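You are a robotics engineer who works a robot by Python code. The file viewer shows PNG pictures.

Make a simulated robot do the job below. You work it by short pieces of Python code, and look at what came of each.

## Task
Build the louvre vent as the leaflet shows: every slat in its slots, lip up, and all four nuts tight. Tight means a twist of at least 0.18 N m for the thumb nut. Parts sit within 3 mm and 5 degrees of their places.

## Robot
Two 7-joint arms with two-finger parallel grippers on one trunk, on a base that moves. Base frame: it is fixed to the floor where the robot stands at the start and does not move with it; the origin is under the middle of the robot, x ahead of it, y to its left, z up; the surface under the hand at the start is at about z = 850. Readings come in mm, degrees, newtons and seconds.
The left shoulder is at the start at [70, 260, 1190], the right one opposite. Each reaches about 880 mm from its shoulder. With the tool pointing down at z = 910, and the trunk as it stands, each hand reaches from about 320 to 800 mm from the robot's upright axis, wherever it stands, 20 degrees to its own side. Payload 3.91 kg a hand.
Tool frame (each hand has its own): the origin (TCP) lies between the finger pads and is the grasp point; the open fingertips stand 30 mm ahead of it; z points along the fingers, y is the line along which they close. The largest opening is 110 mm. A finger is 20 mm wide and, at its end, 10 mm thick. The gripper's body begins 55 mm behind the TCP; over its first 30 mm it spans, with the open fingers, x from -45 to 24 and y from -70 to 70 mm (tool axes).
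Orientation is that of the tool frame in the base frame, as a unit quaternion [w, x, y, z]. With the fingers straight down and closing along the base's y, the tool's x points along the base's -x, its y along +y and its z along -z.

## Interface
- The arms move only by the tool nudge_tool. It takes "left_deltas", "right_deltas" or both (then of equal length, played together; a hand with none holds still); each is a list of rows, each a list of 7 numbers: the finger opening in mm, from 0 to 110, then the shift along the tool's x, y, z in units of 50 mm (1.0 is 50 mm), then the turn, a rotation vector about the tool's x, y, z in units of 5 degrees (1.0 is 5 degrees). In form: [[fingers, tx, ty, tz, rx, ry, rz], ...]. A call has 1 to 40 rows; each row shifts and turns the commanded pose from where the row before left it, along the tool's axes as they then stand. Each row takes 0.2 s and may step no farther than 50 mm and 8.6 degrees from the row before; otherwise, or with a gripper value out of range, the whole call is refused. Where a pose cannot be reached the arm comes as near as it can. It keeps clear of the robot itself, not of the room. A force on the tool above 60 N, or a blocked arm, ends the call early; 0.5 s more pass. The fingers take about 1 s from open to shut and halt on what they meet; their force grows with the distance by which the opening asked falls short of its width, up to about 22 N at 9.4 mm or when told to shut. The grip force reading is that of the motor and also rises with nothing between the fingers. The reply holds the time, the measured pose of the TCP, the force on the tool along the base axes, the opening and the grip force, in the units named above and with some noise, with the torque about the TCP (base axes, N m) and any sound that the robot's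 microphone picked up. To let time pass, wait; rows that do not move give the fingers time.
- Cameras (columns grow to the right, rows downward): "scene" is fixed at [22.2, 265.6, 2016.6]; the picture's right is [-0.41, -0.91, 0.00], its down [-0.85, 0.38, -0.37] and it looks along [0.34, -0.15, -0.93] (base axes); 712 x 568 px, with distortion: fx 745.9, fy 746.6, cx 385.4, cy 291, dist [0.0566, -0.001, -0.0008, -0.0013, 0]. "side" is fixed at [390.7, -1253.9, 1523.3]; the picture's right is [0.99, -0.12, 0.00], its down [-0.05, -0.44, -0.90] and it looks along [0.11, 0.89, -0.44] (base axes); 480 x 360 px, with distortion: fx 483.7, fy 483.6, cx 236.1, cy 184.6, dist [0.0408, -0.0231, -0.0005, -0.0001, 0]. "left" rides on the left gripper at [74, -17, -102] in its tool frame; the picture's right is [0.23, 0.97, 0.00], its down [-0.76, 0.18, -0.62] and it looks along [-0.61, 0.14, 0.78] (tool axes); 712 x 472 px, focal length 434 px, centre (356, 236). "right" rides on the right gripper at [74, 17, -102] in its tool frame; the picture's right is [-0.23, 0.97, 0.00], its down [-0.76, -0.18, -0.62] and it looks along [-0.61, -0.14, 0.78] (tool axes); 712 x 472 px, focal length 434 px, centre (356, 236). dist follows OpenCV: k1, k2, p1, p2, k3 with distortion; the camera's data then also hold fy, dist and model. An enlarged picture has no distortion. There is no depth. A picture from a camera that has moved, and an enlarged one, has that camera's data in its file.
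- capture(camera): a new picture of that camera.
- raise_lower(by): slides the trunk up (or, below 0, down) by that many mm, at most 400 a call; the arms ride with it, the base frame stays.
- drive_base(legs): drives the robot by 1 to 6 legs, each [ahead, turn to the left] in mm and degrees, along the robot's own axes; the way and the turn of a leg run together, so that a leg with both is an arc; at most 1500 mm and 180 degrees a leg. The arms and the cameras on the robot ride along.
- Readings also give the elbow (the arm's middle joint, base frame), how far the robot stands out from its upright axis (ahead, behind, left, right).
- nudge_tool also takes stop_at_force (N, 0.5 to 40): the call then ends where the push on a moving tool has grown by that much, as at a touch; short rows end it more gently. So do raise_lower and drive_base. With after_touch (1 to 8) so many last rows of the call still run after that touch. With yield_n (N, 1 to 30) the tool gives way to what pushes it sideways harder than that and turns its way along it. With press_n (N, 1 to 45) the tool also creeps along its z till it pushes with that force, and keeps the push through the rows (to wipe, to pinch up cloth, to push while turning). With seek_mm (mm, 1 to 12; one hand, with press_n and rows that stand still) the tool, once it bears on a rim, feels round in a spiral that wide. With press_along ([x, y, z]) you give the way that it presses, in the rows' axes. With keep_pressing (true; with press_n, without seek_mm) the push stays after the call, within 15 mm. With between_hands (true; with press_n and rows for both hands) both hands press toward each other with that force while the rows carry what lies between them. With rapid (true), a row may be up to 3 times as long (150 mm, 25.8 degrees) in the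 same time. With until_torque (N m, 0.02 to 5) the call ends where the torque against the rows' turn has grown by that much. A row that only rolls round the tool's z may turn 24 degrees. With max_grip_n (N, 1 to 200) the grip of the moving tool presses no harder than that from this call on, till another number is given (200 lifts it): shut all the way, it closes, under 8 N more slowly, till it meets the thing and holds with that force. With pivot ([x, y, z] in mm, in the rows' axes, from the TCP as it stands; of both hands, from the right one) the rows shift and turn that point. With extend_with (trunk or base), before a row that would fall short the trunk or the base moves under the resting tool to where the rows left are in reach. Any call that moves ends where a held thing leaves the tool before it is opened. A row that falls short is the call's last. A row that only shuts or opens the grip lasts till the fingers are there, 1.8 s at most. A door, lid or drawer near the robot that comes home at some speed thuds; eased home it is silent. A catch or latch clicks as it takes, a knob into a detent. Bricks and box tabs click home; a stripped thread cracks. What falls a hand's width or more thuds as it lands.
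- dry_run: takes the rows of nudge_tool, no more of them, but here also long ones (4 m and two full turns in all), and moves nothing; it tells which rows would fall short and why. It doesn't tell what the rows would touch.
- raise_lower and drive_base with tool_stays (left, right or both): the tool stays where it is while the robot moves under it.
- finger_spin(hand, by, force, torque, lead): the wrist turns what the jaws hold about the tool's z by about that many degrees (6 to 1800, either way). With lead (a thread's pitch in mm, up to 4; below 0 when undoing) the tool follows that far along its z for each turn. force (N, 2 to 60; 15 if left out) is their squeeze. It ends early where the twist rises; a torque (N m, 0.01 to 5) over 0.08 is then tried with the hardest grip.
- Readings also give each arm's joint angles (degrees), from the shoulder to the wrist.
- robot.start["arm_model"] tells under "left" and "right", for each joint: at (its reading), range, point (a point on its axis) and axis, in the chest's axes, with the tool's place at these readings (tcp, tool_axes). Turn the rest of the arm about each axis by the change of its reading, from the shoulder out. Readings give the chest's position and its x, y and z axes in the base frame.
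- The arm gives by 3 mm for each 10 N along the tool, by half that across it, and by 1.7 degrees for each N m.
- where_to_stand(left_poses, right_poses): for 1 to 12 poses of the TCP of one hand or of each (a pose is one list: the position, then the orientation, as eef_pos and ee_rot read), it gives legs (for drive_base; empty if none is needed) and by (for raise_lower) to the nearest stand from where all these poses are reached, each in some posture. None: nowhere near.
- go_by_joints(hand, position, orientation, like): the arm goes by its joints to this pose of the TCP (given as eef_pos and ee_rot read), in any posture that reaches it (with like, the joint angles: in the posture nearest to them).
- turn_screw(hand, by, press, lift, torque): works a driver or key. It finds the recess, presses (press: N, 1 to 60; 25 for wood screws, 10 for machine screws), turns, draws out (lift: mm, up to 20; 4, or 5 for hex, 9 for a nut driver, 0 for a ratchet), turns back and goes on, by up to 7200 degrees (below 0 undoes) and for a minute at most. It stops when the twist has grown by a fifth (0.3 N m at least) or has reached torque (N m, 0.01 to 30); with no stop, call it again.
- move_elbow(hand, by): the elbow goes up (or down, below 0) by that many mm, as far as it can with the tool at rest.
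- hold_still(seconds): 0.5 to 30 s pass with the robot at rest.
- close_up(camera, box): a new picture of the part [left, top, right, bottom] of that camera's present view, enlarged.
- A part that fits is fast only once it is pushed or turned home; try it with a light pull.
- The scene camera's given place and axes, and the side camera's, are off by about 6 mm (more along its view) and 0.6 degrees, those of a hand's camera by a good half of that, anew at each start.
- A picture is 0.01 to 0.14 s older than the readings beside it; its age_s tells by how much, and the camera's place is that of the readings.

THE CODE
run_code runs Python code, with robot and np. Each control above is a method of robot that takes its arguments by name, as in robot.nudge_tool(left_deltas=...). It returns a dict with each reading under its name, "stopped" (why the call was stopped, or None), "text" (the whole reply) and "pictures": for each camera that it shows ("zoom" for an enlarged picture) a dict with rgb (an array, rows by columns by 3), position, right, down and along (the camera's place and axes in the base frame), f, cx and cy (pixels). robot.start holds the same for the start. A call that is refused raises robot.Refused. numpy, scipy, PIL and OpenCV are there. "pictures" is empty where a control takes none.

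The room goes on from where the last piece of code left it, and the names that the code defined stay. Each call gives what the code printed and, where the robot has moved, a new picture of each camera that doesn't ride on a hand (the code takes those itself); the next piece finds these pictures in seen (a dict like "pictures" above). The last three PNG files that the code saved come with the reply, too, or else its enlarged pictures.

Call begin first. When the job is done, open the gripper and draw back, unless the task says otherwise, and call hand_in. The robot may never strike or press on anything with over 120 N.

Request:
begin()

```text
The code runs in /workdir/runs/start0.
time: 0.0
left_eef_pos: [366.9, 503.7, 1104.7]
left_ee_rot: [0.0, 0.0, 1.0, 0.0]
left_contact_force: [-0.6, 0.0, 0.4]
left_moment: [-0.01, 0.0, 0.01]
left_gripper_width: 110.4
left_finger_force: 0.1
left_joint angles: [-7.9, 125.5, 10.3, 118.8, -71.8, 30.6, 129.6]
left_elbow: [134.7, 565.0, 1408.2]
right_eef_pos: [312.3, 49.2, 1153.4]
right_ee_rot: [0.0, 0.0, 1.0, 0.0]
right_contact_force: [-0.2, 0.0, 0.5]
right_moment: [0.0, 0.04, 0.01]
right_gripper_width: 109.9
right_finger_force: 0.0
right_joint angles: [125.0, -6.1, -76.6, 111.8, -83.6, 35.3, -145.9]
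right_elbow: [371.8, -188.9, 1411.2]
trunk travel left (down, up): [-700.0, 240.0]
robot x, y, heading: [-0.5, 3.1, 0.2]
stands out: [455.0, 284.0, 649.0, 323.0]
chest position: [-0.6, 0.8, 1190.5]
chest axes: [[1.0, 0.0, -0.0001], [0.0, 1.0, -0.0003], [0.0001, 0.0003, 1.0]]
at 0 s; pictures: scene, side
```

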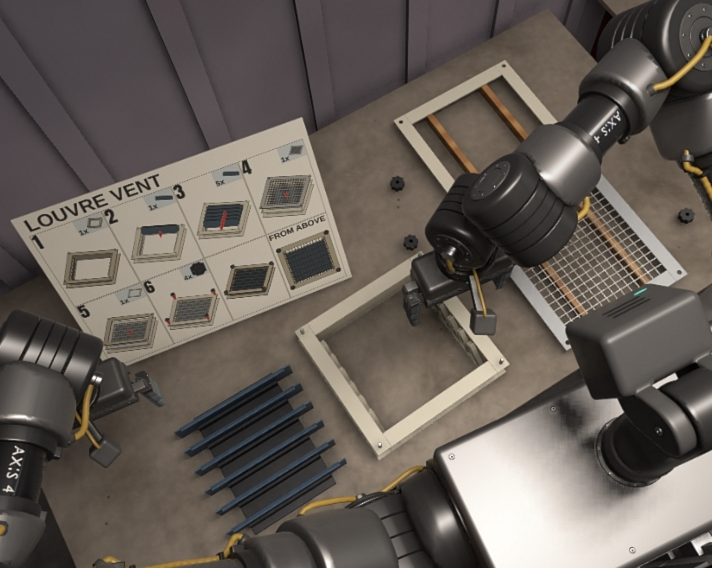

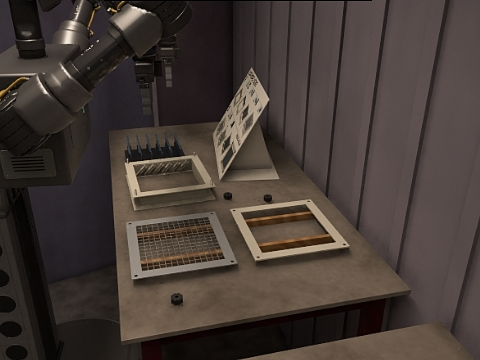

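```python
from PIL import Image
import cv2, json
def save(p,name):
    Image.fromarray(p['rgb']).save(name)
def cu(cam,box,name):
    r=robot.close_up(camera=cam,box=box)
    p=list(r['pictures'].values())[0]
    save(p,name); print(name,p['rgb'].shape,{k:v for k,v in p.items() if k!='rgb'})
    return p
cu('scene',[10,110,360,370],'a.png')
cu('scene',[20,190,200,325],'b.png')
cu('scene',[180,130,350,290],'c.png')
print(robot.start.keys())
print(robot.start['arm_model'])
```

```text
a.png (571, 712, 3) {'position': array([  22.2,  265.6, 2016.6]), 'right': array([-0.4096, -0.9123,  0.    ]), 'down': array([-0.847 ,  0.3803, -0.3716]), 'along': array([ 0.339 , -0.1522, -0.9284]), 'f': 1542.9, 'cx': 764.1, 'cy': 390.1, 'age_s': 0.042}
b.png (571, 712, 3) {'position': array([  22.2,  265.6, 2016.6]), 'right': array([-0.4096, -0.9123,  0.    ]), 'down': array([-0.847 ,  0.3803, -0.3716]), 'along': array([ 0.339 , -0.1522, -0.9284]), 'f': 3023.8, 'cx': 1459.2, 'cy': 420.0, 'age_s': 0.042}
c.png (571, 712, 3) {'position': array([  22.2,  265.6, 2016.6]), 'right': array([-0.4096, -0.9123,  0.    ]), 'down': array([-0.847 ,  0.3803, -0.3716]), 'along': array([ 0.339 , -0.1522, -0.9284]), 'f': 2672.1, 'cx': 784.9, 'cy': 574.2, 'age_s': 0.042}
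dict_keys(['stopped', 'text', 'time', 'left_eef_pos', 'left_ee_rot', 'left_contact_force', 'left_moment', 'left_gripper_width', 'left_finger_force', 'left_joint angles', 'left_elbow', 'right_eef_pos', 'right_ee_rot', 'right_contact_force', 'right_moment', 'right_gripper_width', 'right_finger_force', 'right_joint angles', 'right_elbow', 'trunk travel left (down, up)', 'robot x, y, heading', 'stands out', 'chest position', 'chest axes', 'pictures', 'arm_model'])
{'left': {'at': [-7.9, 125.55, 10.34, 118.77, -71.78, 30.6, 129.62], 'range': [[-66.0, 170.0], [-23.0, 147.0], [-147.0, 147.0], [2.0, 144.0], [-84.0, 84.0], [-115.0, 115.0], [-172.0, 172.0]], 'point': [[69.9, 187.5, 0.1], [69.9, 259.8, 0.1], [78.9, 352.2, 65.5], [130.9, 564.4, 218.4], [341.3, 472.9, 171.8], [366.5, 503.3, 105.1], [366.5, 503.4, 50.1]], 'axis': [[0.0, -1.0, -0.0003], [0.9905, 0.0, -0.1373], [-0.0798, -0.8135, -0.5761], [0.0679, 0.5721, -0.8173], [-0.5486, -0.6629, -0.5096], [-0.7703, 0.6376, -0.0002], [-0.0005, -0.0003, 1.0]], 'slides': [False, False, False, False, False, False, False], 'tcp': [366.6, 503.4, -84.9], 'tool_axes': [[-1.0, -0.0001, -0.0005], [-0.0001, 1.0, 0.0003], [0.0005, 0.0003, -1.0]]}, 'right': {'at': [124.97, -6.09, -76.61, 111.78, -83.65, 35.29, -145.92], 'range': [[-66.0, 170.0], [-23.0, 147.0], [-147.0, 147.0], [2.0, 144.0], [-84.0, 84.0], [-115.0, 115.0], [-172.0, 172.0]], 'point': [[69.9, -188.1, 0.0], [69.9, -260.5, 0.0], [162.3, -248.4, 64.7], [371.4, -190.4, 219.8], [275.4, 23.2, 216.8], [312.5, 48.3, 153.5], [312.5, 48.3, 98.5]], 'axis': [[0.0, -1.0, -0.0003], [0.5733, 0.0002, -0.8193], [0.8147, 0.1059, 0.5701], [-0.5376, -0.2304, 0.8111], [0.676, 0.4572, 0.5779], [-0.5604, 0.8282, 0.0002], [0.0001, 0.0003, -1.0]], 'slides': [False, False, False, False, False, False, False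], 'tcp': [312.5, 48.3, -36.5], 'tool_axes': [[-1.0, 0.0, -0.0001], [0.0, 1.0, 0.0003], [0.0001, 0.0003, -1.0]]}}
at 0 s; pictures: a.png, b.png, c.png
```

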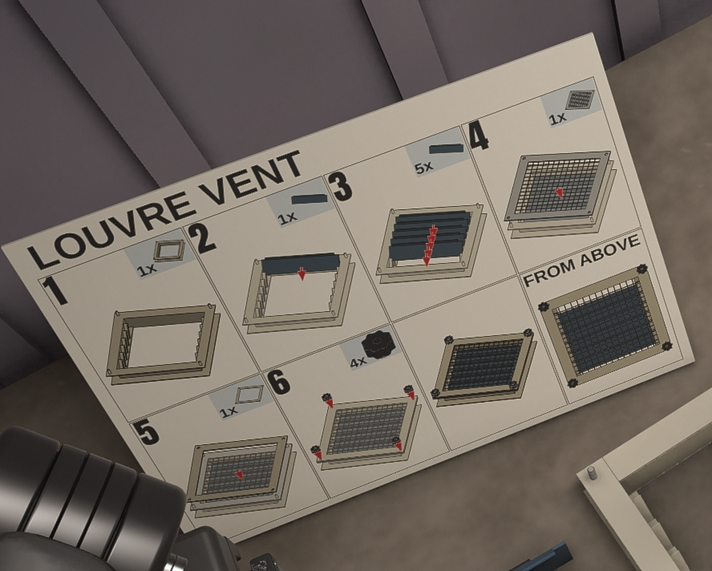

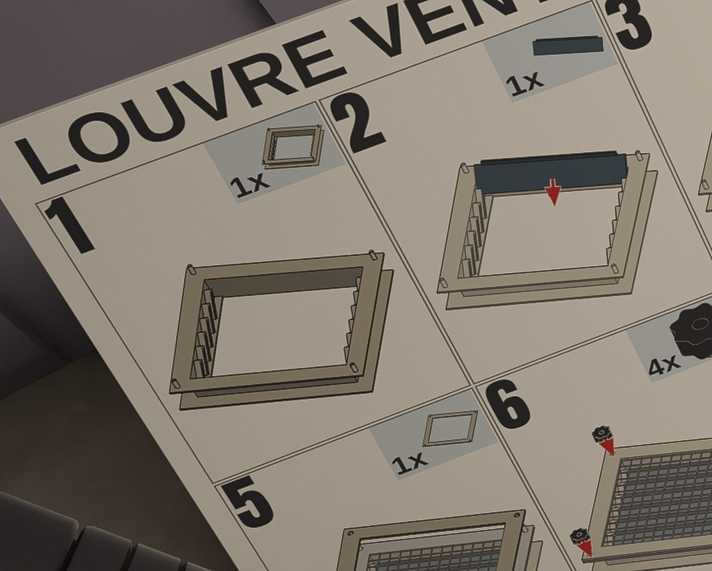

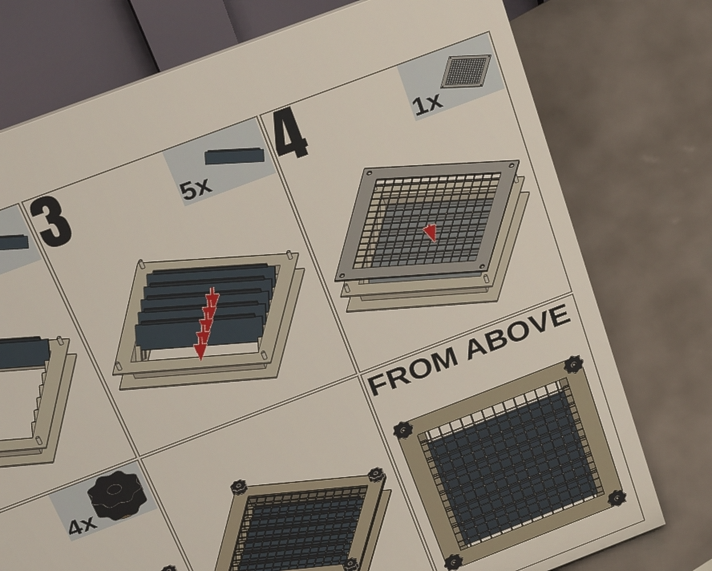

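```python
cu('scene',[160,350,370,540],'a.png')
cu('scene',[280,240,520,470],'b.png')
cu('side',[110,115,250,220],'c.png')
```

```text
a.png (571, 712, 3) {'position': array([  22.2,  265.6, 2016.6]), 'right': array([-0.4096, -0.9123,  0.    ]), 'down': array([-0.847 ,  0.3803, -0.3716]), 'along': array([ 0.339 , -0.1522, -0.9284]), 'f': 2255.4, 'cx': 717.5, 'cy': -177.4, 'age_s': 0.042}
b.png (571, 712, 3) {'position': array([  22.2,  265.6, 2016.6]), 'right': array([-0.4096, -0.9123,  0.    ]), 'down': array([-0.847 ,  0.3803, -0.3716]), 'along': array([ 0.339 , -0.1522, -0.9284]), 'f': 1856.6, 'cx': 319.6, 'cy': 126.7, 'age_s': 0.042}
c.png (358, 480, 3) {'position': array([  390.7, -1253.9,  1523.3]), 'right': array([ 0.9925, -0.1221,  0.    ]), 'down': array([-0.0539, -0.4379, -0.8974]), 'along': array([ 0.1096,  0.8907, -0.4412]), 'f': 1651.8, 'cx': 430.9, 'cy': 237.4, 'age_s': 0.104}
at 0 s; pictures: a.png, b.png, c.png
```

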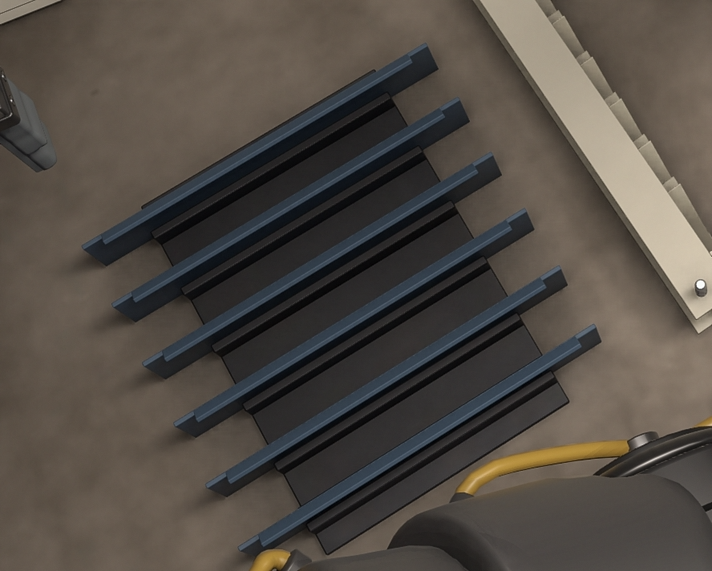

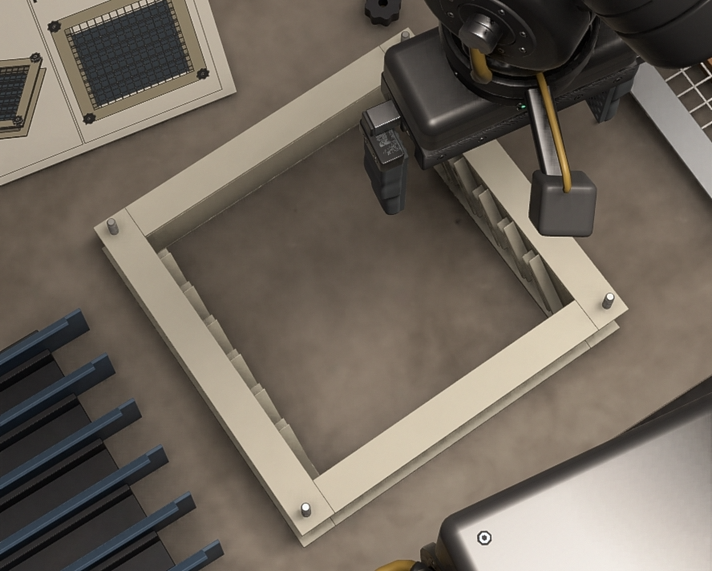

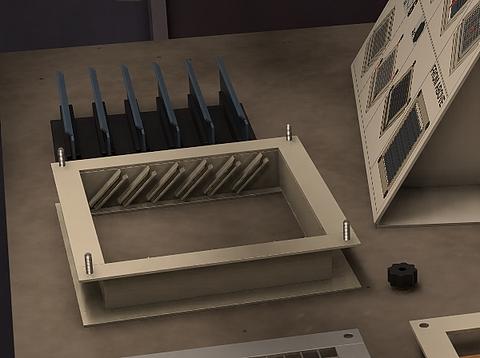

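```python
def cap(cam,name):
    r=robot.capture(camera=cam)
    p=r['pictures'][cam]
    save(p,name); print(name,p['rgb'].shape,{k:v for k,v in p.items() if k!='rgb'})
    return p
cap('left','a.png');cap('right','b.png')
cu('side',[110,170,370,330],'c.png')
```

```text
a.png (472, 712, 3) {'position': array([ 292.7,  487. , 1208.1]), 'right': array([-0.2278,  0.9737, -0.    ]), 'down': array([0.7616, 0.1782, 0.6231]), 'along': array([ 0.6067,  0.1419, -0.7821]), 'f': 433.7, 'cx': 356.0, 'cy': 236.0, 'age_s': 0.045}
b.png (472, 712, 3) {'position': array([ 240.1,   65.8, 1254.2]), 'right': array([ 2.276e-01,  9.737e-01, -2.000e-04]), 'down': array([ 0.7627, -0.1781,  0.6218]), 'along': array([ 0.6054, -0.1417, -0.7832]), 'f': 433.7, 'cx': 356.0, 'cy': 236.0, 'age_s': 0.026}
c.png (358, 480, 3) {'position': array([  390.7, -1253.9,  1523.3]), 'right': array([ 0.9925, -0.1221,  0.    ]), 'down': array([-0.0539, -0.4379, -0.8974]), 'along': array([ 0.1096,  0.8907, -0.4412]), 'f': 895.5, 'cx': 232.8, 'cy': 58.4, 'age_s': 0.104}
at 0 s; pictures: a.png, b.png, c.png
```

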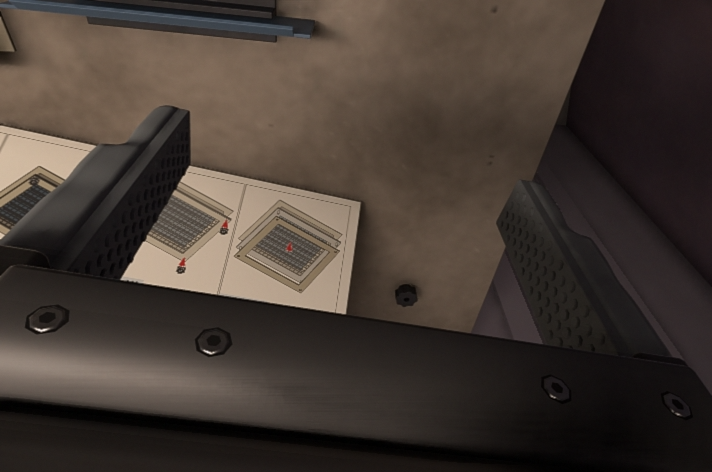

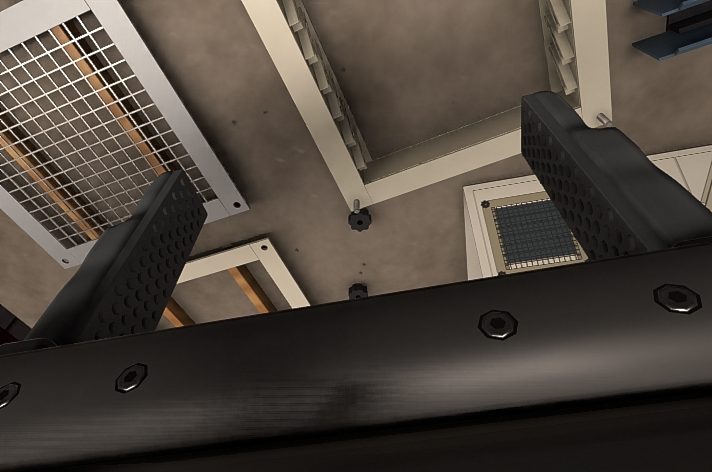

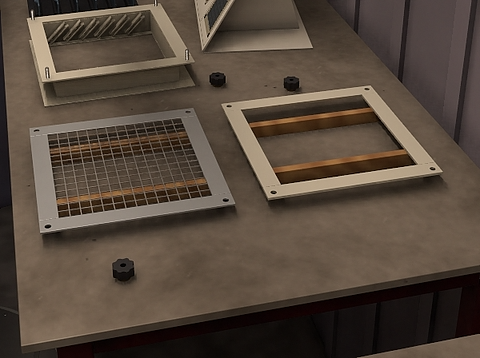

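```python
from scipy.spatial.transform import Rotation as Rot
np.set_printoptions(precision=2,suppress=True)
def ray(p,u,v):
    if 'dist' in p and p['dist'] is not None:
        K=np.array([[p['f'],0,p['cx']],[0,p.get('fy',p['f']),p['cy']],[0,0,1]])
        x,y=cv2.undistortPoints(np.array([[[u,v]]],float),K,np.array(p['dist'],float))[0,0]
    else:
        x=(u-p['cx'])/p['f'];y=(v-p['cy'])/p['f']
    d=np.array(p['along'])+x*np.array(p['right'])+y*np.array(p['down'])
    return np.array(p['position'],float),d/np.linalg.norm(d)
def onz(p,u,v,z):
    o,d=ray(p,u,v); return o+d*(z-o[2])/d[2]
def tri(rs):
    A=np.zeros((3,3));b=np.zeros(3)
    for o,d in rs:
        M=np.eye(3)-np.outer(d,d);A+=M;b+=M@o
    x=np.linalg.solve(A,b)
    return x,[round(float(np.linalg.norm(np.cross(x-o,d))),2) for o,d in rs]
def proj(p,X):
    X=np.atleast_2d(X)-np.array(p['position'])
    z=X@np.array(p['along'])
    return np.stack([p['cx']+p['f']*(X@np.array(p['right']))/z,p['cy']+p['f']*(X@np.array(p['down']))/z],1)
def cu(cam,box,name=None,scale=1):
    r=robot.close_up(camera=cam,box=box)
    p=list(r['pictures'].values())[0]
    if name:
        im=Image.fromarray(p['rgb'])
        if scale!=1: im=im.resize((int(im.width*scale),int(im.height*scale)),Image.LANCZOS)
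        im.save(name)
    return p
def cap(cam,name=None):
    r=robot.capture(camera=cam)
    p=r['pictures'][cam]
    if name: save(p,name)
    return p
pa=cu('side',[130,148,200,190],'a.png',1.8)
pb=cu('side',[118,122,195,175],'b.png',1.8)
pc=cu('scene',[115,200,205,275],'c.png',1.3)
```

```text
at 0 s; pictures: a.png, b.png, c.png
```

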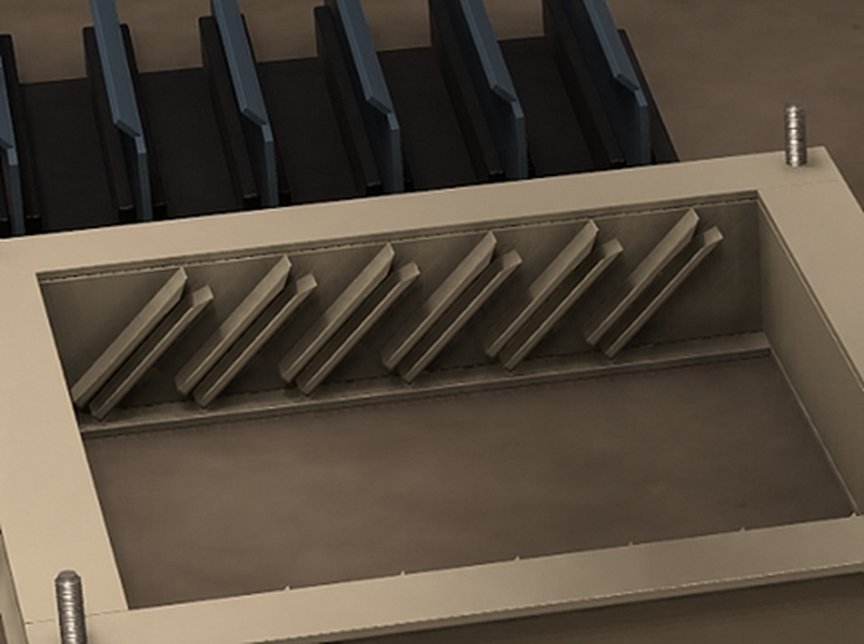

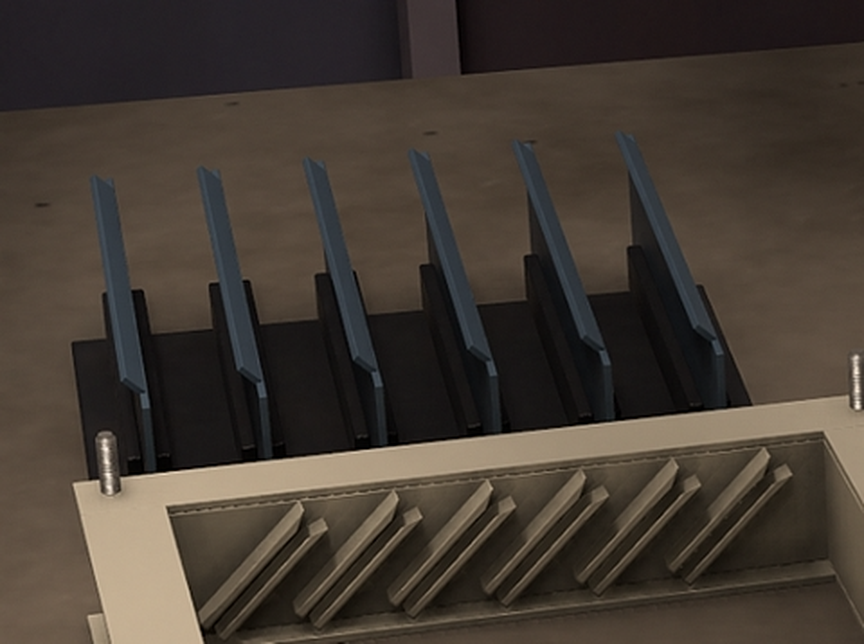

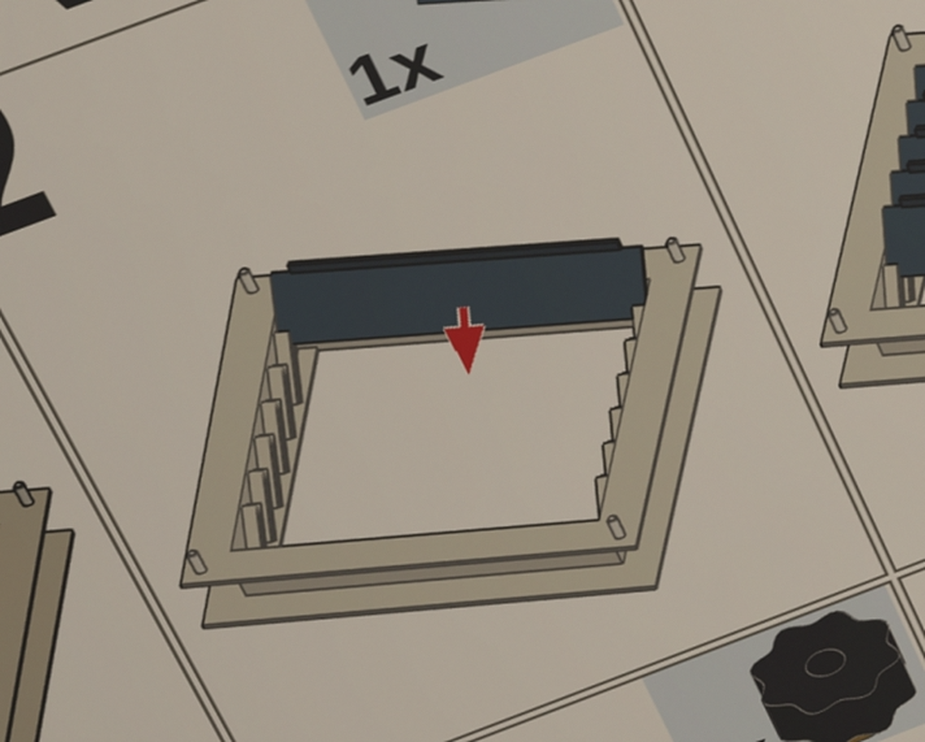

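```python
ps=cu('scene',[280,240,520,470])
pd=cu('side',[110,115,250,220])
pts={'studNL':((306,507),(61,150)),'studFL':((112,222),(289,126)),'studNR':((609,297),(87,255)),'studFR':((405,33),(346,222)),
'cNL':((305,537),(52,164)),'cNR':((629,308),(78,281)),'cFL':((94,227),(298,138)),'nut1':((383,8),(403,269))}
for k,(a,b) in pts.items():
    print(k,*tri([ray(ps,*a),ray(pd,*b)]))
S=robot.start['pictures']
for k,uv in {'nut1':(410,241),'nut2':(397,183),'nut3':(686,215),'meshNL':(566,350),'meshNR':(688,273),'covFL':(394,121),'covFR':(504,61),'s0L':(176,433),'s0R':(290,366),'s5R':(344,459),'s5L':(229,530),'leafL':(108,375),'leafR':(352,277)}.items():
    print(k,onz(S['scene'],*uv,865 if k[0]!='s' else 890))
for k,uv in {'tabNR':(121,339),'tabFR':(411,291),'tabNL':(109,129),'meshNL':(126,222),'meshNR':(132,279),'meshFR':(238,262),'meshFL':(215,211)}.items():
    print(k,onz(S['side'],*uv,850 if k[0]=='t' else 865))
pl=cap('left'); print('nut4',onz(pl,406,296,858))
pa=cu('side',[118,205,245,290],'a.png',2)
pb=cu('side',[222,190,360,275],'b.png',2)
pc=cu('scene',[510,190,700,360],'c.png',1.3)
```

```text
studNL [214.35 192.81 916.41] [7.62, 7.62]
studFL [428.   230.65 913.13] [7.84, 7.84]
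studNR [253.79 -30.16 916.68] [5.91, 5.91]
studFR [467.96   7.38 915.08] [5.89, 5.89]
cNL [202.53 199.73 899.54] [8.99, 8.99]
cNR [245.81 -42.72 899.9 ] [5.95, 5.95]
cFL [436.33 241.83 895.36] [8.17, 8.17]
nut1 [512.95   2.16 868.61] [8.88, 8.88]
nut1 [509.33   0.82 865.  ]
nut2 [621.18 -25.78 865.  ]
nut3 [ 359.07 -452.04  865.  ]
meshNL [ 230.58 -146.29  865.  ]
meshNR [ 265.45 -396.31  865.  ]
covFL [740.47 -74.18 865.  ]
covFR [ 776.07 -317.82  865.  ]
s0L [352.82 461.81 890.  ]
s0R [379.57 268.41 890.  ]
s5R [213.21 247.32 890.  ]
s5L [189.15 435.89 890.  ]
leafL [491.62 534.28 865.  ]
leafR [488.64 117.51 865.  ]
tabNR [ 258.7  -530.24  850.  ]
tabFR [ 870.71 -460.7   850.  ]
tabNL [103.91 681.68 850.  ]
meshNL [ 236.   -113.09  865.  ]
meshNR [ 269.04 -364.94  865.  ]
meshFR [ 508.78 -330.49  865.  ]
meshFL [475.8  -82.67 865.  ]
nut4 [637.72 627.27 858.  ]
at 0 s; pictures: a.png, b.png, c.png
```

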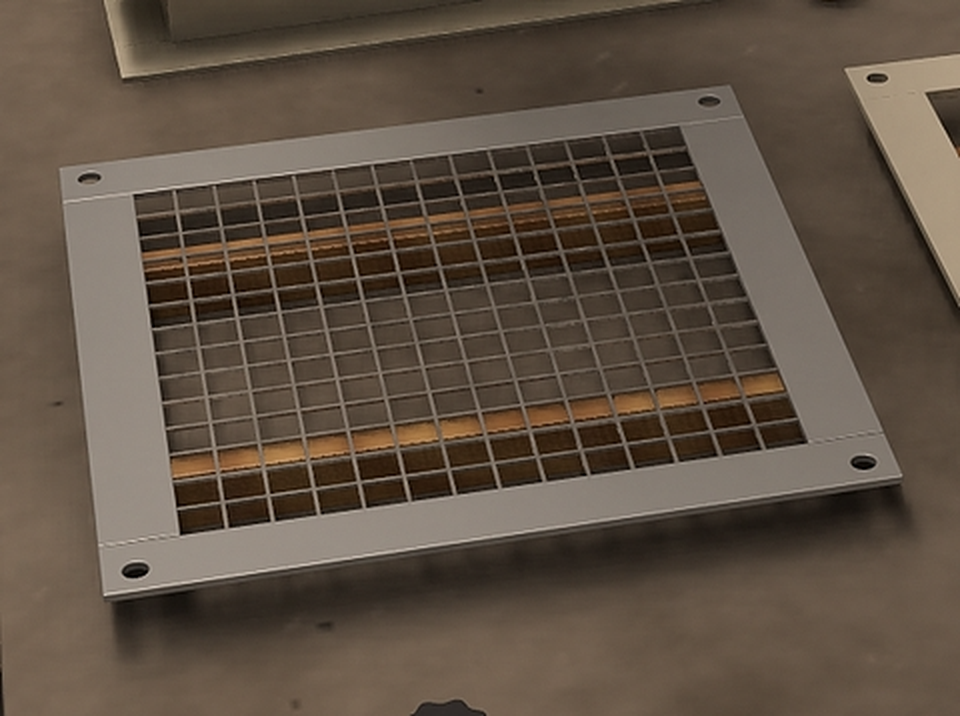

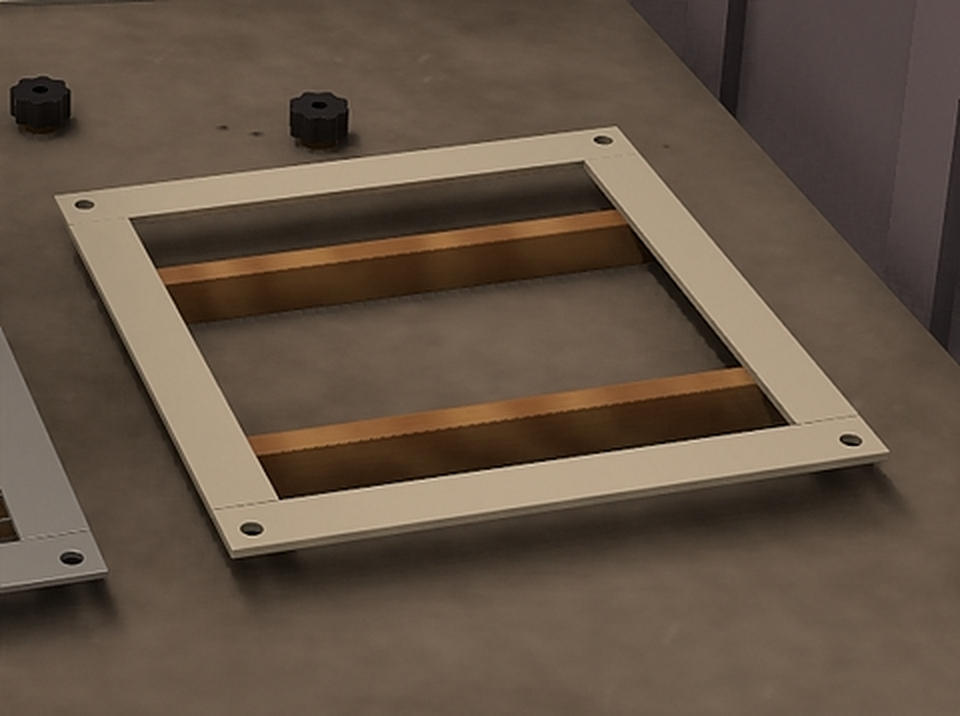

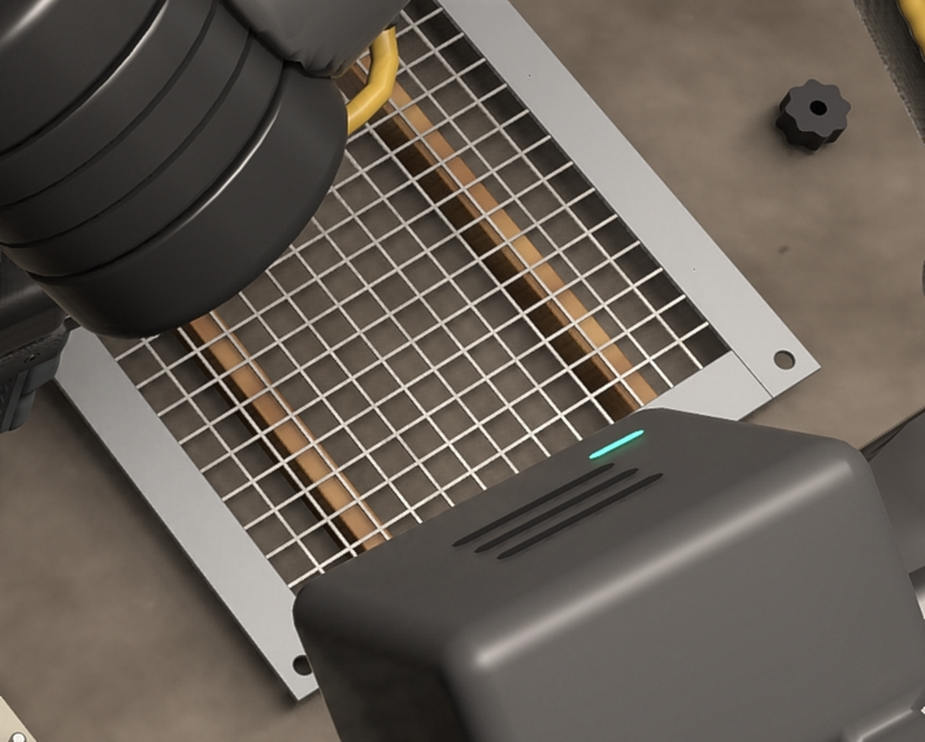

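```python
ST={'r':robot.start}
G={'left':110.,'right':110.}
def upd(r):
    ST['r']=r; return r
def q2R(q): return Rot.from_quat([q[1],q[2],q[3],q[0]]).as_matrix()
def R2q(R):
    x,y,z,w=Rot.from_matrix(R).as_quat(); return [float(w),float(x),float(y),float(z)]
def pose(h,r=None):
    r=r or ST['r']; return np.array(r[h+'_eef_pos'],float),q2R(r[h+'_ee_rot'])
def Rx(a): return Rot.from_euler('x',a,degrees=True).as_matrix()
def Ry(a): return Rot.from_euler('y',a,degrees=True).as_matrix()
def Rz(a): return Rot.from_euler('z',a,degrees=True).as_matrix()
RD=np.diag([-1.,1,-1])
def mkrows(p0,R0,p1,R1,g,step=25,astep=6,n=None):
    rv=Rot.from_matrix(R0.T@R1).as_rotvec()
    if n is None: n=int(max(1,np.ceil(np.linalg.norm(p1-p0)/step),np.ceil(np.degrees(np.linalg.norm(rv))/astep)))
    rows=[]
    for i in range(n):
        Ri=R0@Rot.from_rotvec(rv*i/n).as_matrix()
        rows.append([float(g)]+[float(a) for a in Ri.T@(p1-p0)/n/50]+[float(a) for a in np.degrees(rv)/n/5])
    return rows
def dry(h,way,g=None):
    p,R=pose(h);rows=[]
    for p1,R1 in way:
        p1=np.array(p1,float); rows+=mkrows(p,R,p1,R1,G[h],n=1); p,R=p1,R1
    r=robot.dry_run(**{h+'_deltas':rows}); print(r['text']); return r
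yaw=8
Rpick=Rz(yaw)@Ry(-45)@RD@Rz(90)
print(Rpick)
dry('left',[([250,350,1000],Rpick),([200,340,920],Rpick)])
Rpick2=Rz(yaw)@Ry(-45)@RD@Rz(-90)
dry('left',[([250,350,1000],Rpick2),([200,340,920],Rpick2)])
for Rp in (Rpick,Rpick2):
    Rp0=Ry(45)@Rp
    r=robot.where_to_stand(left_poses=[[190,340,915]+R2q(Rp),[350,365,915]+R2q(Rp),[270,90,925]+R2q(Rp0),[420,110,925]+R2q(Rp0)])
    print(r['text'])
```

```text
[[-0.14  0.7   0.7 ]
 [ 0.99  0.1   0.1 ]
 [-0.    0.71 -0.71]]
left hand would fall short: row 1, 2 (row 1: joint 4 at its end (1 is at the shoulder); short by 152.0 mm and 63.0 degrees; the last pose is in reach with the trunk moved by 150.0 mm; with extend_with the robot looks for a place from which the rows are in reach)
left hand would fall short: row 1, 2 (row 1: joint 2, 4, 7 at its end (1 is at the shoulder); short by 135.0 mm and 65.0 degrees; the last pose is in reach with the trunk moved by 150.0 mm; with extend_with the robot looks for a place from which the rows are in reach)
legs: []
by: 200.0
legs: []
by: 200.0
at 0 s; pictures: scene, side
```

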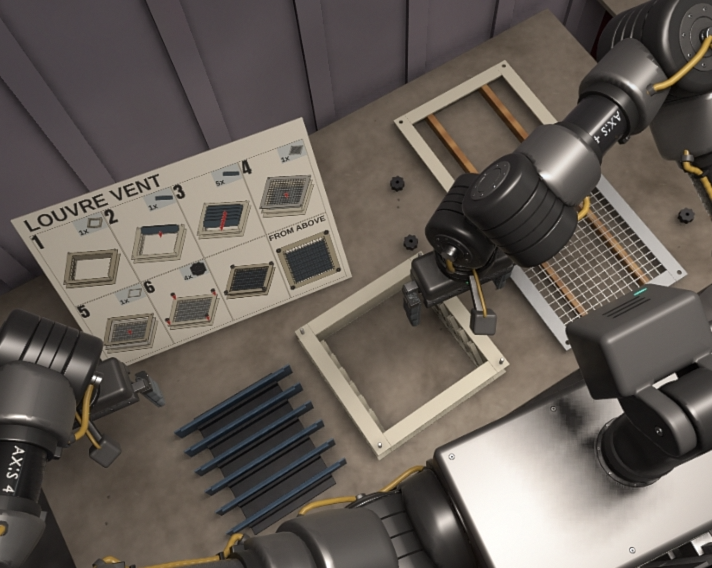

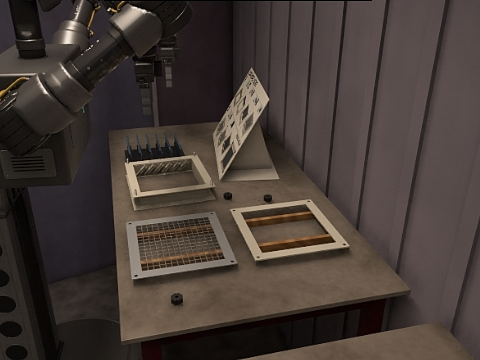

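```python
from scipy.optimize import least_squares, minimize
AM=robot.start['arm_model']
def fk(h,q,full=False):
    m=AM[h]; R=np.eye(3); t=np.zeros(3); P=[]
    for i in range(7):
        a=np.array(m['axis'][i]);a=a/np.linalg.norm(a); c=np.array(m['point'][i])
        P.append(R@c+t)
        Ri=Rot.from_rotvec(a*np.radians(q[i]-m['at'][i])).as_matrix()
        t=R@(c-Ri@c)+t; R=R@Ri
    out=(R@np.array(m['tcp'])+t, R@np.array(m['tool_axes']).T)
    return out+(np.array(P),) if full else out
def ik(h,p,R,chest,hd=0,q0=None,tries=6,seed=0):
    rg=np.array(AM[h]['range']);mid=rg.mean(1);hw=(rg[:,1]-rg[:,0])/2
    pc=Rz(-hd)@(np.array(p,float)-np.array(chest,float));Rc=Rz(-hd)@R
    def f(q,w):
        a,B=fk(h,q)
        return np.r_[a-pc,200*Rot.from_matrix(Rc.T@B).as_rotvec(),w*((q-mid)/hw)**4]
    rs=np.random.RandomState(seed);res=[]
    for k in range(tries):
        qi=np.array(q0,float) if (k==0 and q0 is not None) else mid+hw*rs.uniform(-.7,.7,7)
        qi=np.clip(qi,rg[:,0]+.1,rg[:,1]-.1)
        s=least_squares(f,qi,bounds=(rg[:,0],rg[:,1]),args=(2,),max_nfev=60)
        e=np.linalg.norm(f(s.x,0)); mg=np.minimum(s.x-rg[:,0],rg[:,1]-s.x).min()
        res.append((e>2,-mg if e<=2 else e,s.x,e,mg))
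    res.sort(key=lambda a:a[:2])
    return res[0][2],res[0][3],res[0][4]
import time
t0=time.time()
for chest in ([-200,0,1190],[-200,0,1290],[-280,100,1250]):
  for s in (90,-90):
    print(chest,s)
    Rp=Rz(yaw)@Ry(-45)@RD@Rz(s); Rq=Rz(10)@RD@Rz(s)
    for p,R in (([190,340,915],Rp),([350,365,915],Rp),([270,90,925],Rq),([420,110,925],Rq)):
        q,e,mg=ik('left',p,R,chest,tries=3); print('  ',q.round(0),round(e,1),round(mg))
print(time.time()-t0)
```

```text
[-200, 0, 1190] 90
   [ 102.   65. -147.  144.  -10.  -69.   35.] 37.6 0
   [ 84.  59. -98. 123. -59. -51.  59.] 0.0 21
   [ 108.   10. -117.  109.  -62.    9.  107.] 0.0 22
   [ 103.    4. -122.   68.  -65.   24.   75.] 0.0 19
[-200, 0, 1190] -90
   [ 102.   65. -147.  144.  -10.  -69. -144.] 37.6 0
   [  85.   59.  -99.  123.  -58.  -51. -121.] 0.0 21
   [ 108.   10. -117.  109.  -62.    9.  -73.] 0.0 22
   [ 104.    4. -123.   68.  -65.   24. -104.] 0.0 19
[-200, 0, 1290] 90
   [-18.  41. -16. 138.   7. -72. -48.] 0.0 6
   [ 28.  53. -43. 113. -39. -60.  12.] 0.0 31
   [  94.   10. -117.  102.  -63.   -2.  101.] 0.0 21
   [  90.    3. -118.   59.  -65.   14.   69.] 0.0 19
[-200, 0, 1290] -90
   [-12.  46. -35. 138.  41. -72. 112.] 0.0 6
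   [  8.   7.  19. 113. -43. -73. 127.] 0.1 30
   [  94.   10. -118.  102.  -63.   -2.  -79.] 0.0 21
   [  91.    3. -119.   60.  -65.   15. -110.] 0.0 19
[-280, 100, 1250] 90
   [ 15.  36. -42. 133.  -3. -92. -29.] 0.0 11
   [ 72.  40. -89. 102. -56. -56.  52.] 0.0 28
   [  96.   -7. -117.   71.  -65.   15.   90.] 0.0 16
   [ 88. -22. 147.  19.  52.  50. 171.] 22.2 0
[-280, 100, 1250] -90
   [  8.  27. -25. 133. -19. -92. 150.] 0.1 11
   [ 21.  11. -16. 105.  12. -80. 103.] 0.1 34
   [  96.   -7. -117.   71.  -65.   15.  -90.] 0.0 16
   [ 71. -20.  -7.  14.  -1. -86. 123.] 0.5 3
7.966682434082031
at 0 s; pictures: none, as the robot has not moved
```

```python
def show(r,hs=('left','right')):
    for h in hs:
        p,R=pose(h,r)
        print(h,p,'rv',np.degrees(Rot.from_matrix(R@RD.T).as_rotvec()),'F',r[h+'_contact_force'],'M',r[h+'_moment'],'w',r[h+'_gripper_width'],r[h+'_finger_force'],'q',np.round(r[h+'_joint angles']))
    if r.get('stopped'): print('STOPPED',r['stopped'])
    known=set(robot.start.keys())
    ex={k:v for k,v in r.items() if k not in known}
    if ex: print(ex)
CMD={h:pose(h) for h in ('left','right')}
def nud(**kw):
    return upd(robot.nudge_tool(**kw))
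def move(h,p=None,R=None,g=None,step=25,astep=6,n=None,quiet=False,pad=0,fromcmd=False,**kw):
    p0,R0=CMD[h] if fromcmd else pose(h)
    p=p0 if p is None else np.array(p,float); R=R0 if R is None else R
    if g is not None: G[h]=g
    rows=mkrows(p0,R0,p,R,G[h],step,astep,n)+[[float(G[h]),0,0,0,0,0,0]]*pad
    for i in range(0,len(rows),40):
        r=nud(**{h+'_deltas':rows[i:i+40]},**kw)
        if r['stopped']: break
    CMD[h]=pose(h) if r['stopped'] else (p,R)
    if not quiet or r['stopped']:
        show(r,[h]); pm,Rm=pose(h); print('   err',pm-p,np.degrees(Rot.from_matrix(Rm@R.T).as_rotvec()))
    return r
move('left',[330,560,1150],Rz(-90)@RD)
r=move('left',[300,600,1150],Ry(20)@Rz(-170)@RD)
print(r['text'])
cap('left','a.png');
```

```text
left [ 331.6  559.2 1148.8] rv [ -0.    -0.38 -90.08] F [-0.2, 0.7, 0.4] M [0.02, -0.03, 0.03] w 110.4 0.0 q [  4. 133.  -8. 113. -68.  38.  25.]
{"left joints allow a turn about the tool's z of": [200.0, -150.0]}
   err [ 1.6 -0.8 -1.2] [-0.24 -0.24 -0.08]
left [ 296.5  601.3 1153.7] rv [ -29.86    2.73 -167.23] F [-0.8, -0.5, 0.4] M [-0.03, -0.03, 0.01] w 110.4 0.1 q [-13. 144. -18. 100. -72.  52. -73.]
{"left joints allow a turn about the tool's z of": [100.0, -240.0]}
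   err [-3.5  1.3  3.7] [0.12 0.25 0.24]
time: 6.7
left_eef_pos: [296.5, 601.3, 1153.7]
left_ee_rot: [-0.016, 0.98, 0.088, -0.175]
left_contact_force: [-0.8, -0.5, 0.4]
left_moment: [-0.03, -0.03, 0.01]
left_gripper_width: 110.4
left_finger_force: 0.1
left_joint angles: [-13.2, 144.2, -17.5, 99.9, -71.9, 51.5, -73.4]
left_elbow: [164.5, 491.3, 1479.2]
right_eef_pos: [311.9, 49.4, 1153.4]
right_ee_rot: [0.0, 0.0, 1.0, 0.0]
right_contact_force: [0.4, -0.6, 0.8]
right_moment: [-0.01, 0.01, -0.02]
right_gripper_width: 109.9
right_finger_force: 0.0
right_joint angles: [125.0, -6.1, -76.6, 111.8, -83.7, 35.3, -145.9]
right_elbow: [371.8, -188.9, 1411.2]
left joints allow a turn about the tool's z of: [100.0, -240.0]
trunk travel left (down, up): [-700.0, 240.0]
robot x, y, heading: [-0.5, 3.1, 0.2]
stands out: [455.0, 284.0, 672.0, 323.0]
chest position: [-0.8, 0.8, 1190.4]
chest axes: [[1.0, 0.0, 0.0001], [0.0, 1.0, -0.0003], [-0.0001, 0.0003, 1.0]]
at 7 s; pictures: scene, side, a.png
```

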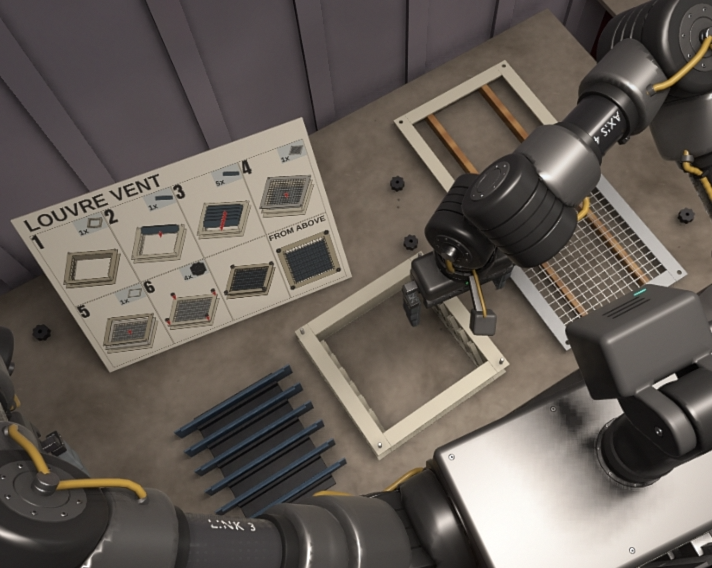

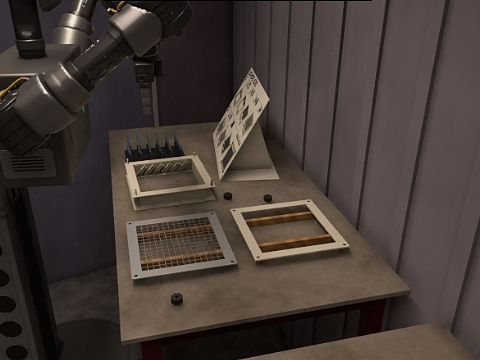

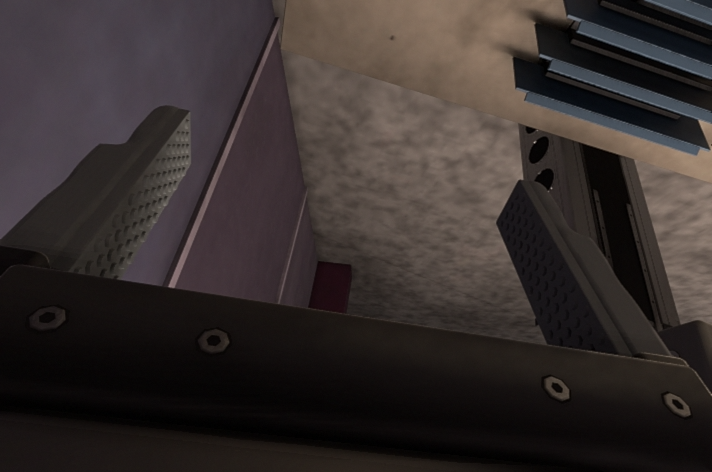

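```python
p=cap('left')
for uv in ((283,55),(295,130),(305,185),(318,258),(351,263)): print(uv,onz(p,*uv,0))
for uv in ((283,52),(288,2),(520,120),(710,178)): print(uv,onz(p,*uv,850))
Image.fromarray(np.clip(p['rgb'].astype(float)*2.2,0,255).astype(np.uint8)).save('a.png')
s=cap('scene');print(onz(s,41,332,862))
Image.fromarray(np.clip(cap('side')['rgb'].astype(float)*2.2,0,255).astype(np.uint8)).resize((960,720)).save('b.png')
```

```text
(283, 55) [-572.69  684.14    0.  ]
(295, 130) [-878.74  558.84    0.  ]
(305, 185) [-1188.72   425.78     0.  ]
(318, 258) [-1805.42   162.85     0.  ]
(351, 263) [-1741.55   -22.91     0.  ]
(283, 52) [104.28 648.59 850.  ]
(288, 2) [156.26 656.82 850.  ]
(520, 120) [146.21 395.17 850.  ]
(710, 178) [180.41 160.78 850.  ]
[605.86 611.36 862.  ]
at 7 s; pictures: a.png, b.png
```

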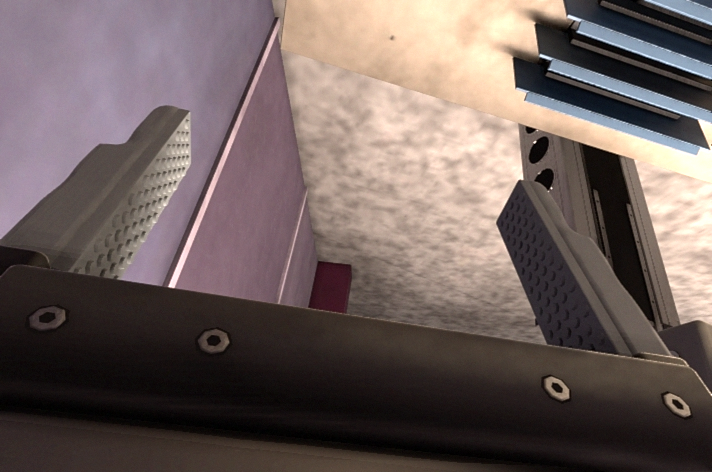

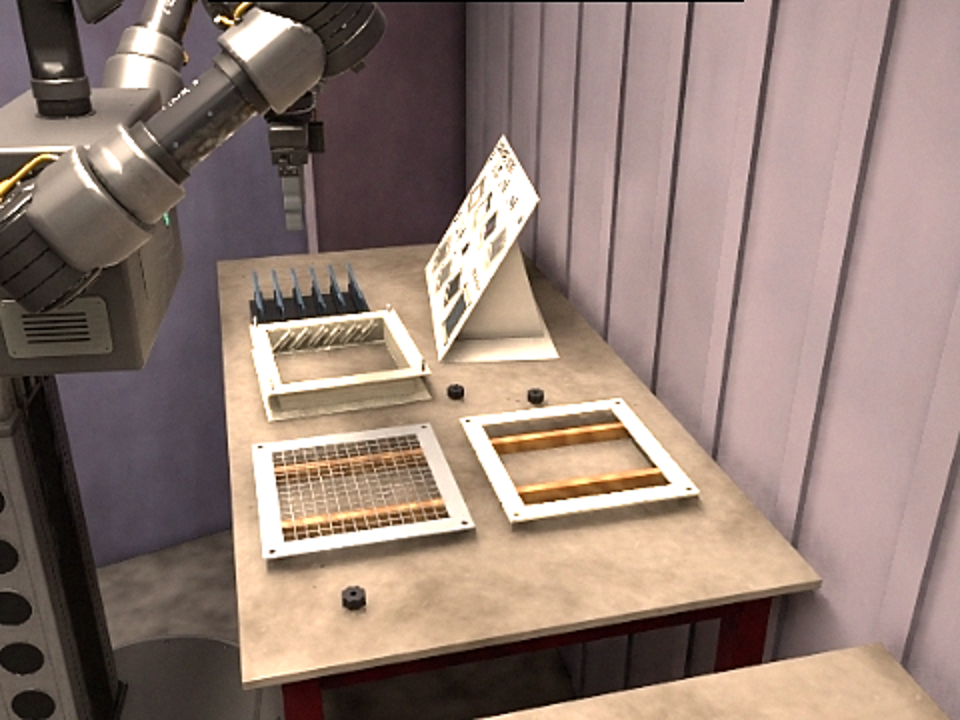

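```python
move('left',[380,420,1130],Rz(-90)@RD)
r=upd(robot.raise_lower(by=90))
r=upd(robot.drive_base(legs=[[-230,0]]))
print(r['text'])
```

```text
left [ 380.5  419.  1125.9] rv [  0.13  -0.   -90.  ] F [0.2, -0.8, 0.2] M [-0.03, 0.02, 0.02] w 110.4 0.1 q [-12. 135.  19. 126. -62.  35.  57.]
{"left joints allow a turn about the tool's z of": [230.0, -110.0]}
   err [ 0.5 -1.  -4.1] [ 0.08 -0.08 -0.  ]
time: 14.1
left_eef_pos: [152.8, 419.3, 1215.8]
left_ee_rot: [0.001, 0.709, 0.705, 0.0]
left_contact_force: [-0.6, 0.2, 0.1]
left_moment: [0.02, 0.02, 0.01]
left_gripper_width: 110.4
left_finger_force: 0.1
left_joint angles: [-12.4, 134.7, 19.5, 125.5, -62.5, 35.1, 57.2]
left_elbow: [-71.7, 519.5, 1541.0]
right_eef_pos: [86.3, 48.7, 1242.0]
right_ee_rot: [-0.001, 0.001, 1.0, 0.0]
right_contact_force: [0.4, -0.4, 0.1]
right_moment: [0.02, -0.04, 0.01]
right_gripper_width: 109.9
right_finger_force: 0.0
right_joint angles: [125.1, -6.1, -76.5, 111.6, -83.8, 35.5, -146.1]
right_elbow: [140.1, -190.9, 1501.2]
trunk travel left (down, up): [-788.0, 152.0]
robot x, y, heading: [-224.6, 2.7, -0.1]
stands out: [456.0, 284.0, 605.0, 323.0]
chest position: [-226.7, 0.1, 1278.7]
chest axes: [[1.0, -0.0019, -0.0014], [0.0019, 1.0, -0.0003], [0.0014, 0.0003, 1.0]]
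at 14 s; pictures: scene, side
```

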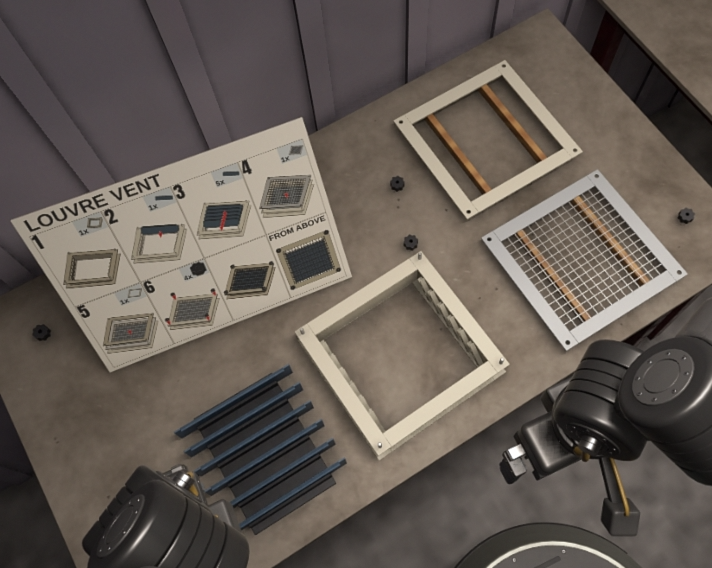

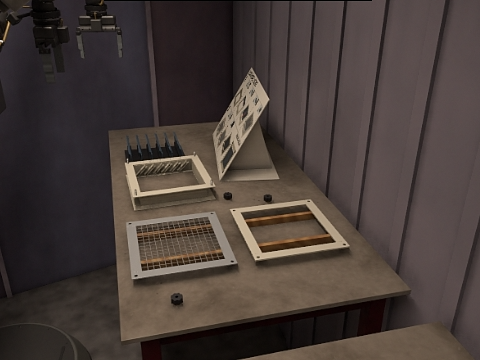

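```python
REF={}
REF['scene']=cap('scene');REF['side']=cap('side')
REF['frame']=cu('scene',[285,240,520,470])
REF['mesh']=cu('scene',[470,160,700,360])
REF['cover']=cu('scene',[385,50,595,230])
REF['rack']=cu('scene',[160,350,370,540])
REF['sframe']=cu('side',[110,130,250,225])
REF['smesh']=cu('side',[118,205,245,290])
REF['scover']=cu('side',[222,190,360,275])
CMD={h:pose(h) for h in ('left','right')}
move('right',[180,-280,1180],RD)
CAMP={'left':np.array([74,-17,-102.]),'right':np.array([74,17,-102.])}
def lookpose(h,T,R,dist,pix=(356,140)):
    s=1 if h=='left' else -1
    rt=np.array([0.2278*s,0.9737,0]);dn=np.array([-0.7616,0.1782*s,-0.6231]);al=np.array([-0.6067,0.1419*s,0.7821])
    d=al+rt*(pix[0]-356)/433.7+dn*(pix[1]-236)/433.7; d/=np.linalg.norm(d)
    return np.array(T,float)-R@(d*dist)-R@CAMP[h]
VL=[]
def view(h,lst,name=None,box=None):
    r=robot.capture(camera=h); upd(r) if h+'_eef_pos' in r else None
    p=r['pictures'][h]
    if box is not None: p=cu(h,box)
    p['tool']=pose(h); p['hand']=h
    if lst is not None: lst.append(p)
    if name: save(p,name)
    return p
FC=np.array([340,100,895.])
R=Rz(-80)@RD; p=lookpose('left',FC,R,390); print(p)
move('left',p,R); view('left',VL,'a.png')
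print(robot.capture(camera='left').keys())
```

```text
right [ 160.8 -224.  1192.2] rv [ 0.   -0.23 -0.11] F [0.4, 0.4, 0.6] M [-0.03, -0.02, 0.0] w 109.9 0.0 q [ 123.   37.  -94.  133.  -83.   30. -173.]
{'right hand out of reach, approached as far as the arm can': 'row 12 (row 12: joint 5, 7 at its end (1 is at the shoulder); short by 10.0 mm and 0.0 degrees)', "right joints allow a turn about the tool's z of": [340.0, 0.0]}
   err [-19.2  56.   12.2] [ 0.   -0.23 -0.11]
[ 302.2   187.6  1143.35]
left [ 267.5  237.5 1158. ] rv [  0.    -0.13 -82.3 ] F [-0.2, -0.6, -0.1] M [0.01, -0.02, -0.02] w 110.4 0.1 q [-62. 147.  76. 109. -84.  23.  82.]
{'left hand out of reach, approached as far as the arm can': 'row 10 (row 10: joint 2, 5 at its end (1 is at the shoulder); short by 18.0 mm and 1.0 degrees)', "left joints allow a turn about the tool's z of": [250.0, -90.0]}
   err [-34.7   49.9   14.65] [-0.07 -0.09 -2.3 ]
dict_keys(['stopped', 'text', 'taken', 'pictures'])
at 20 s; pictures: scene, side, a.png
```

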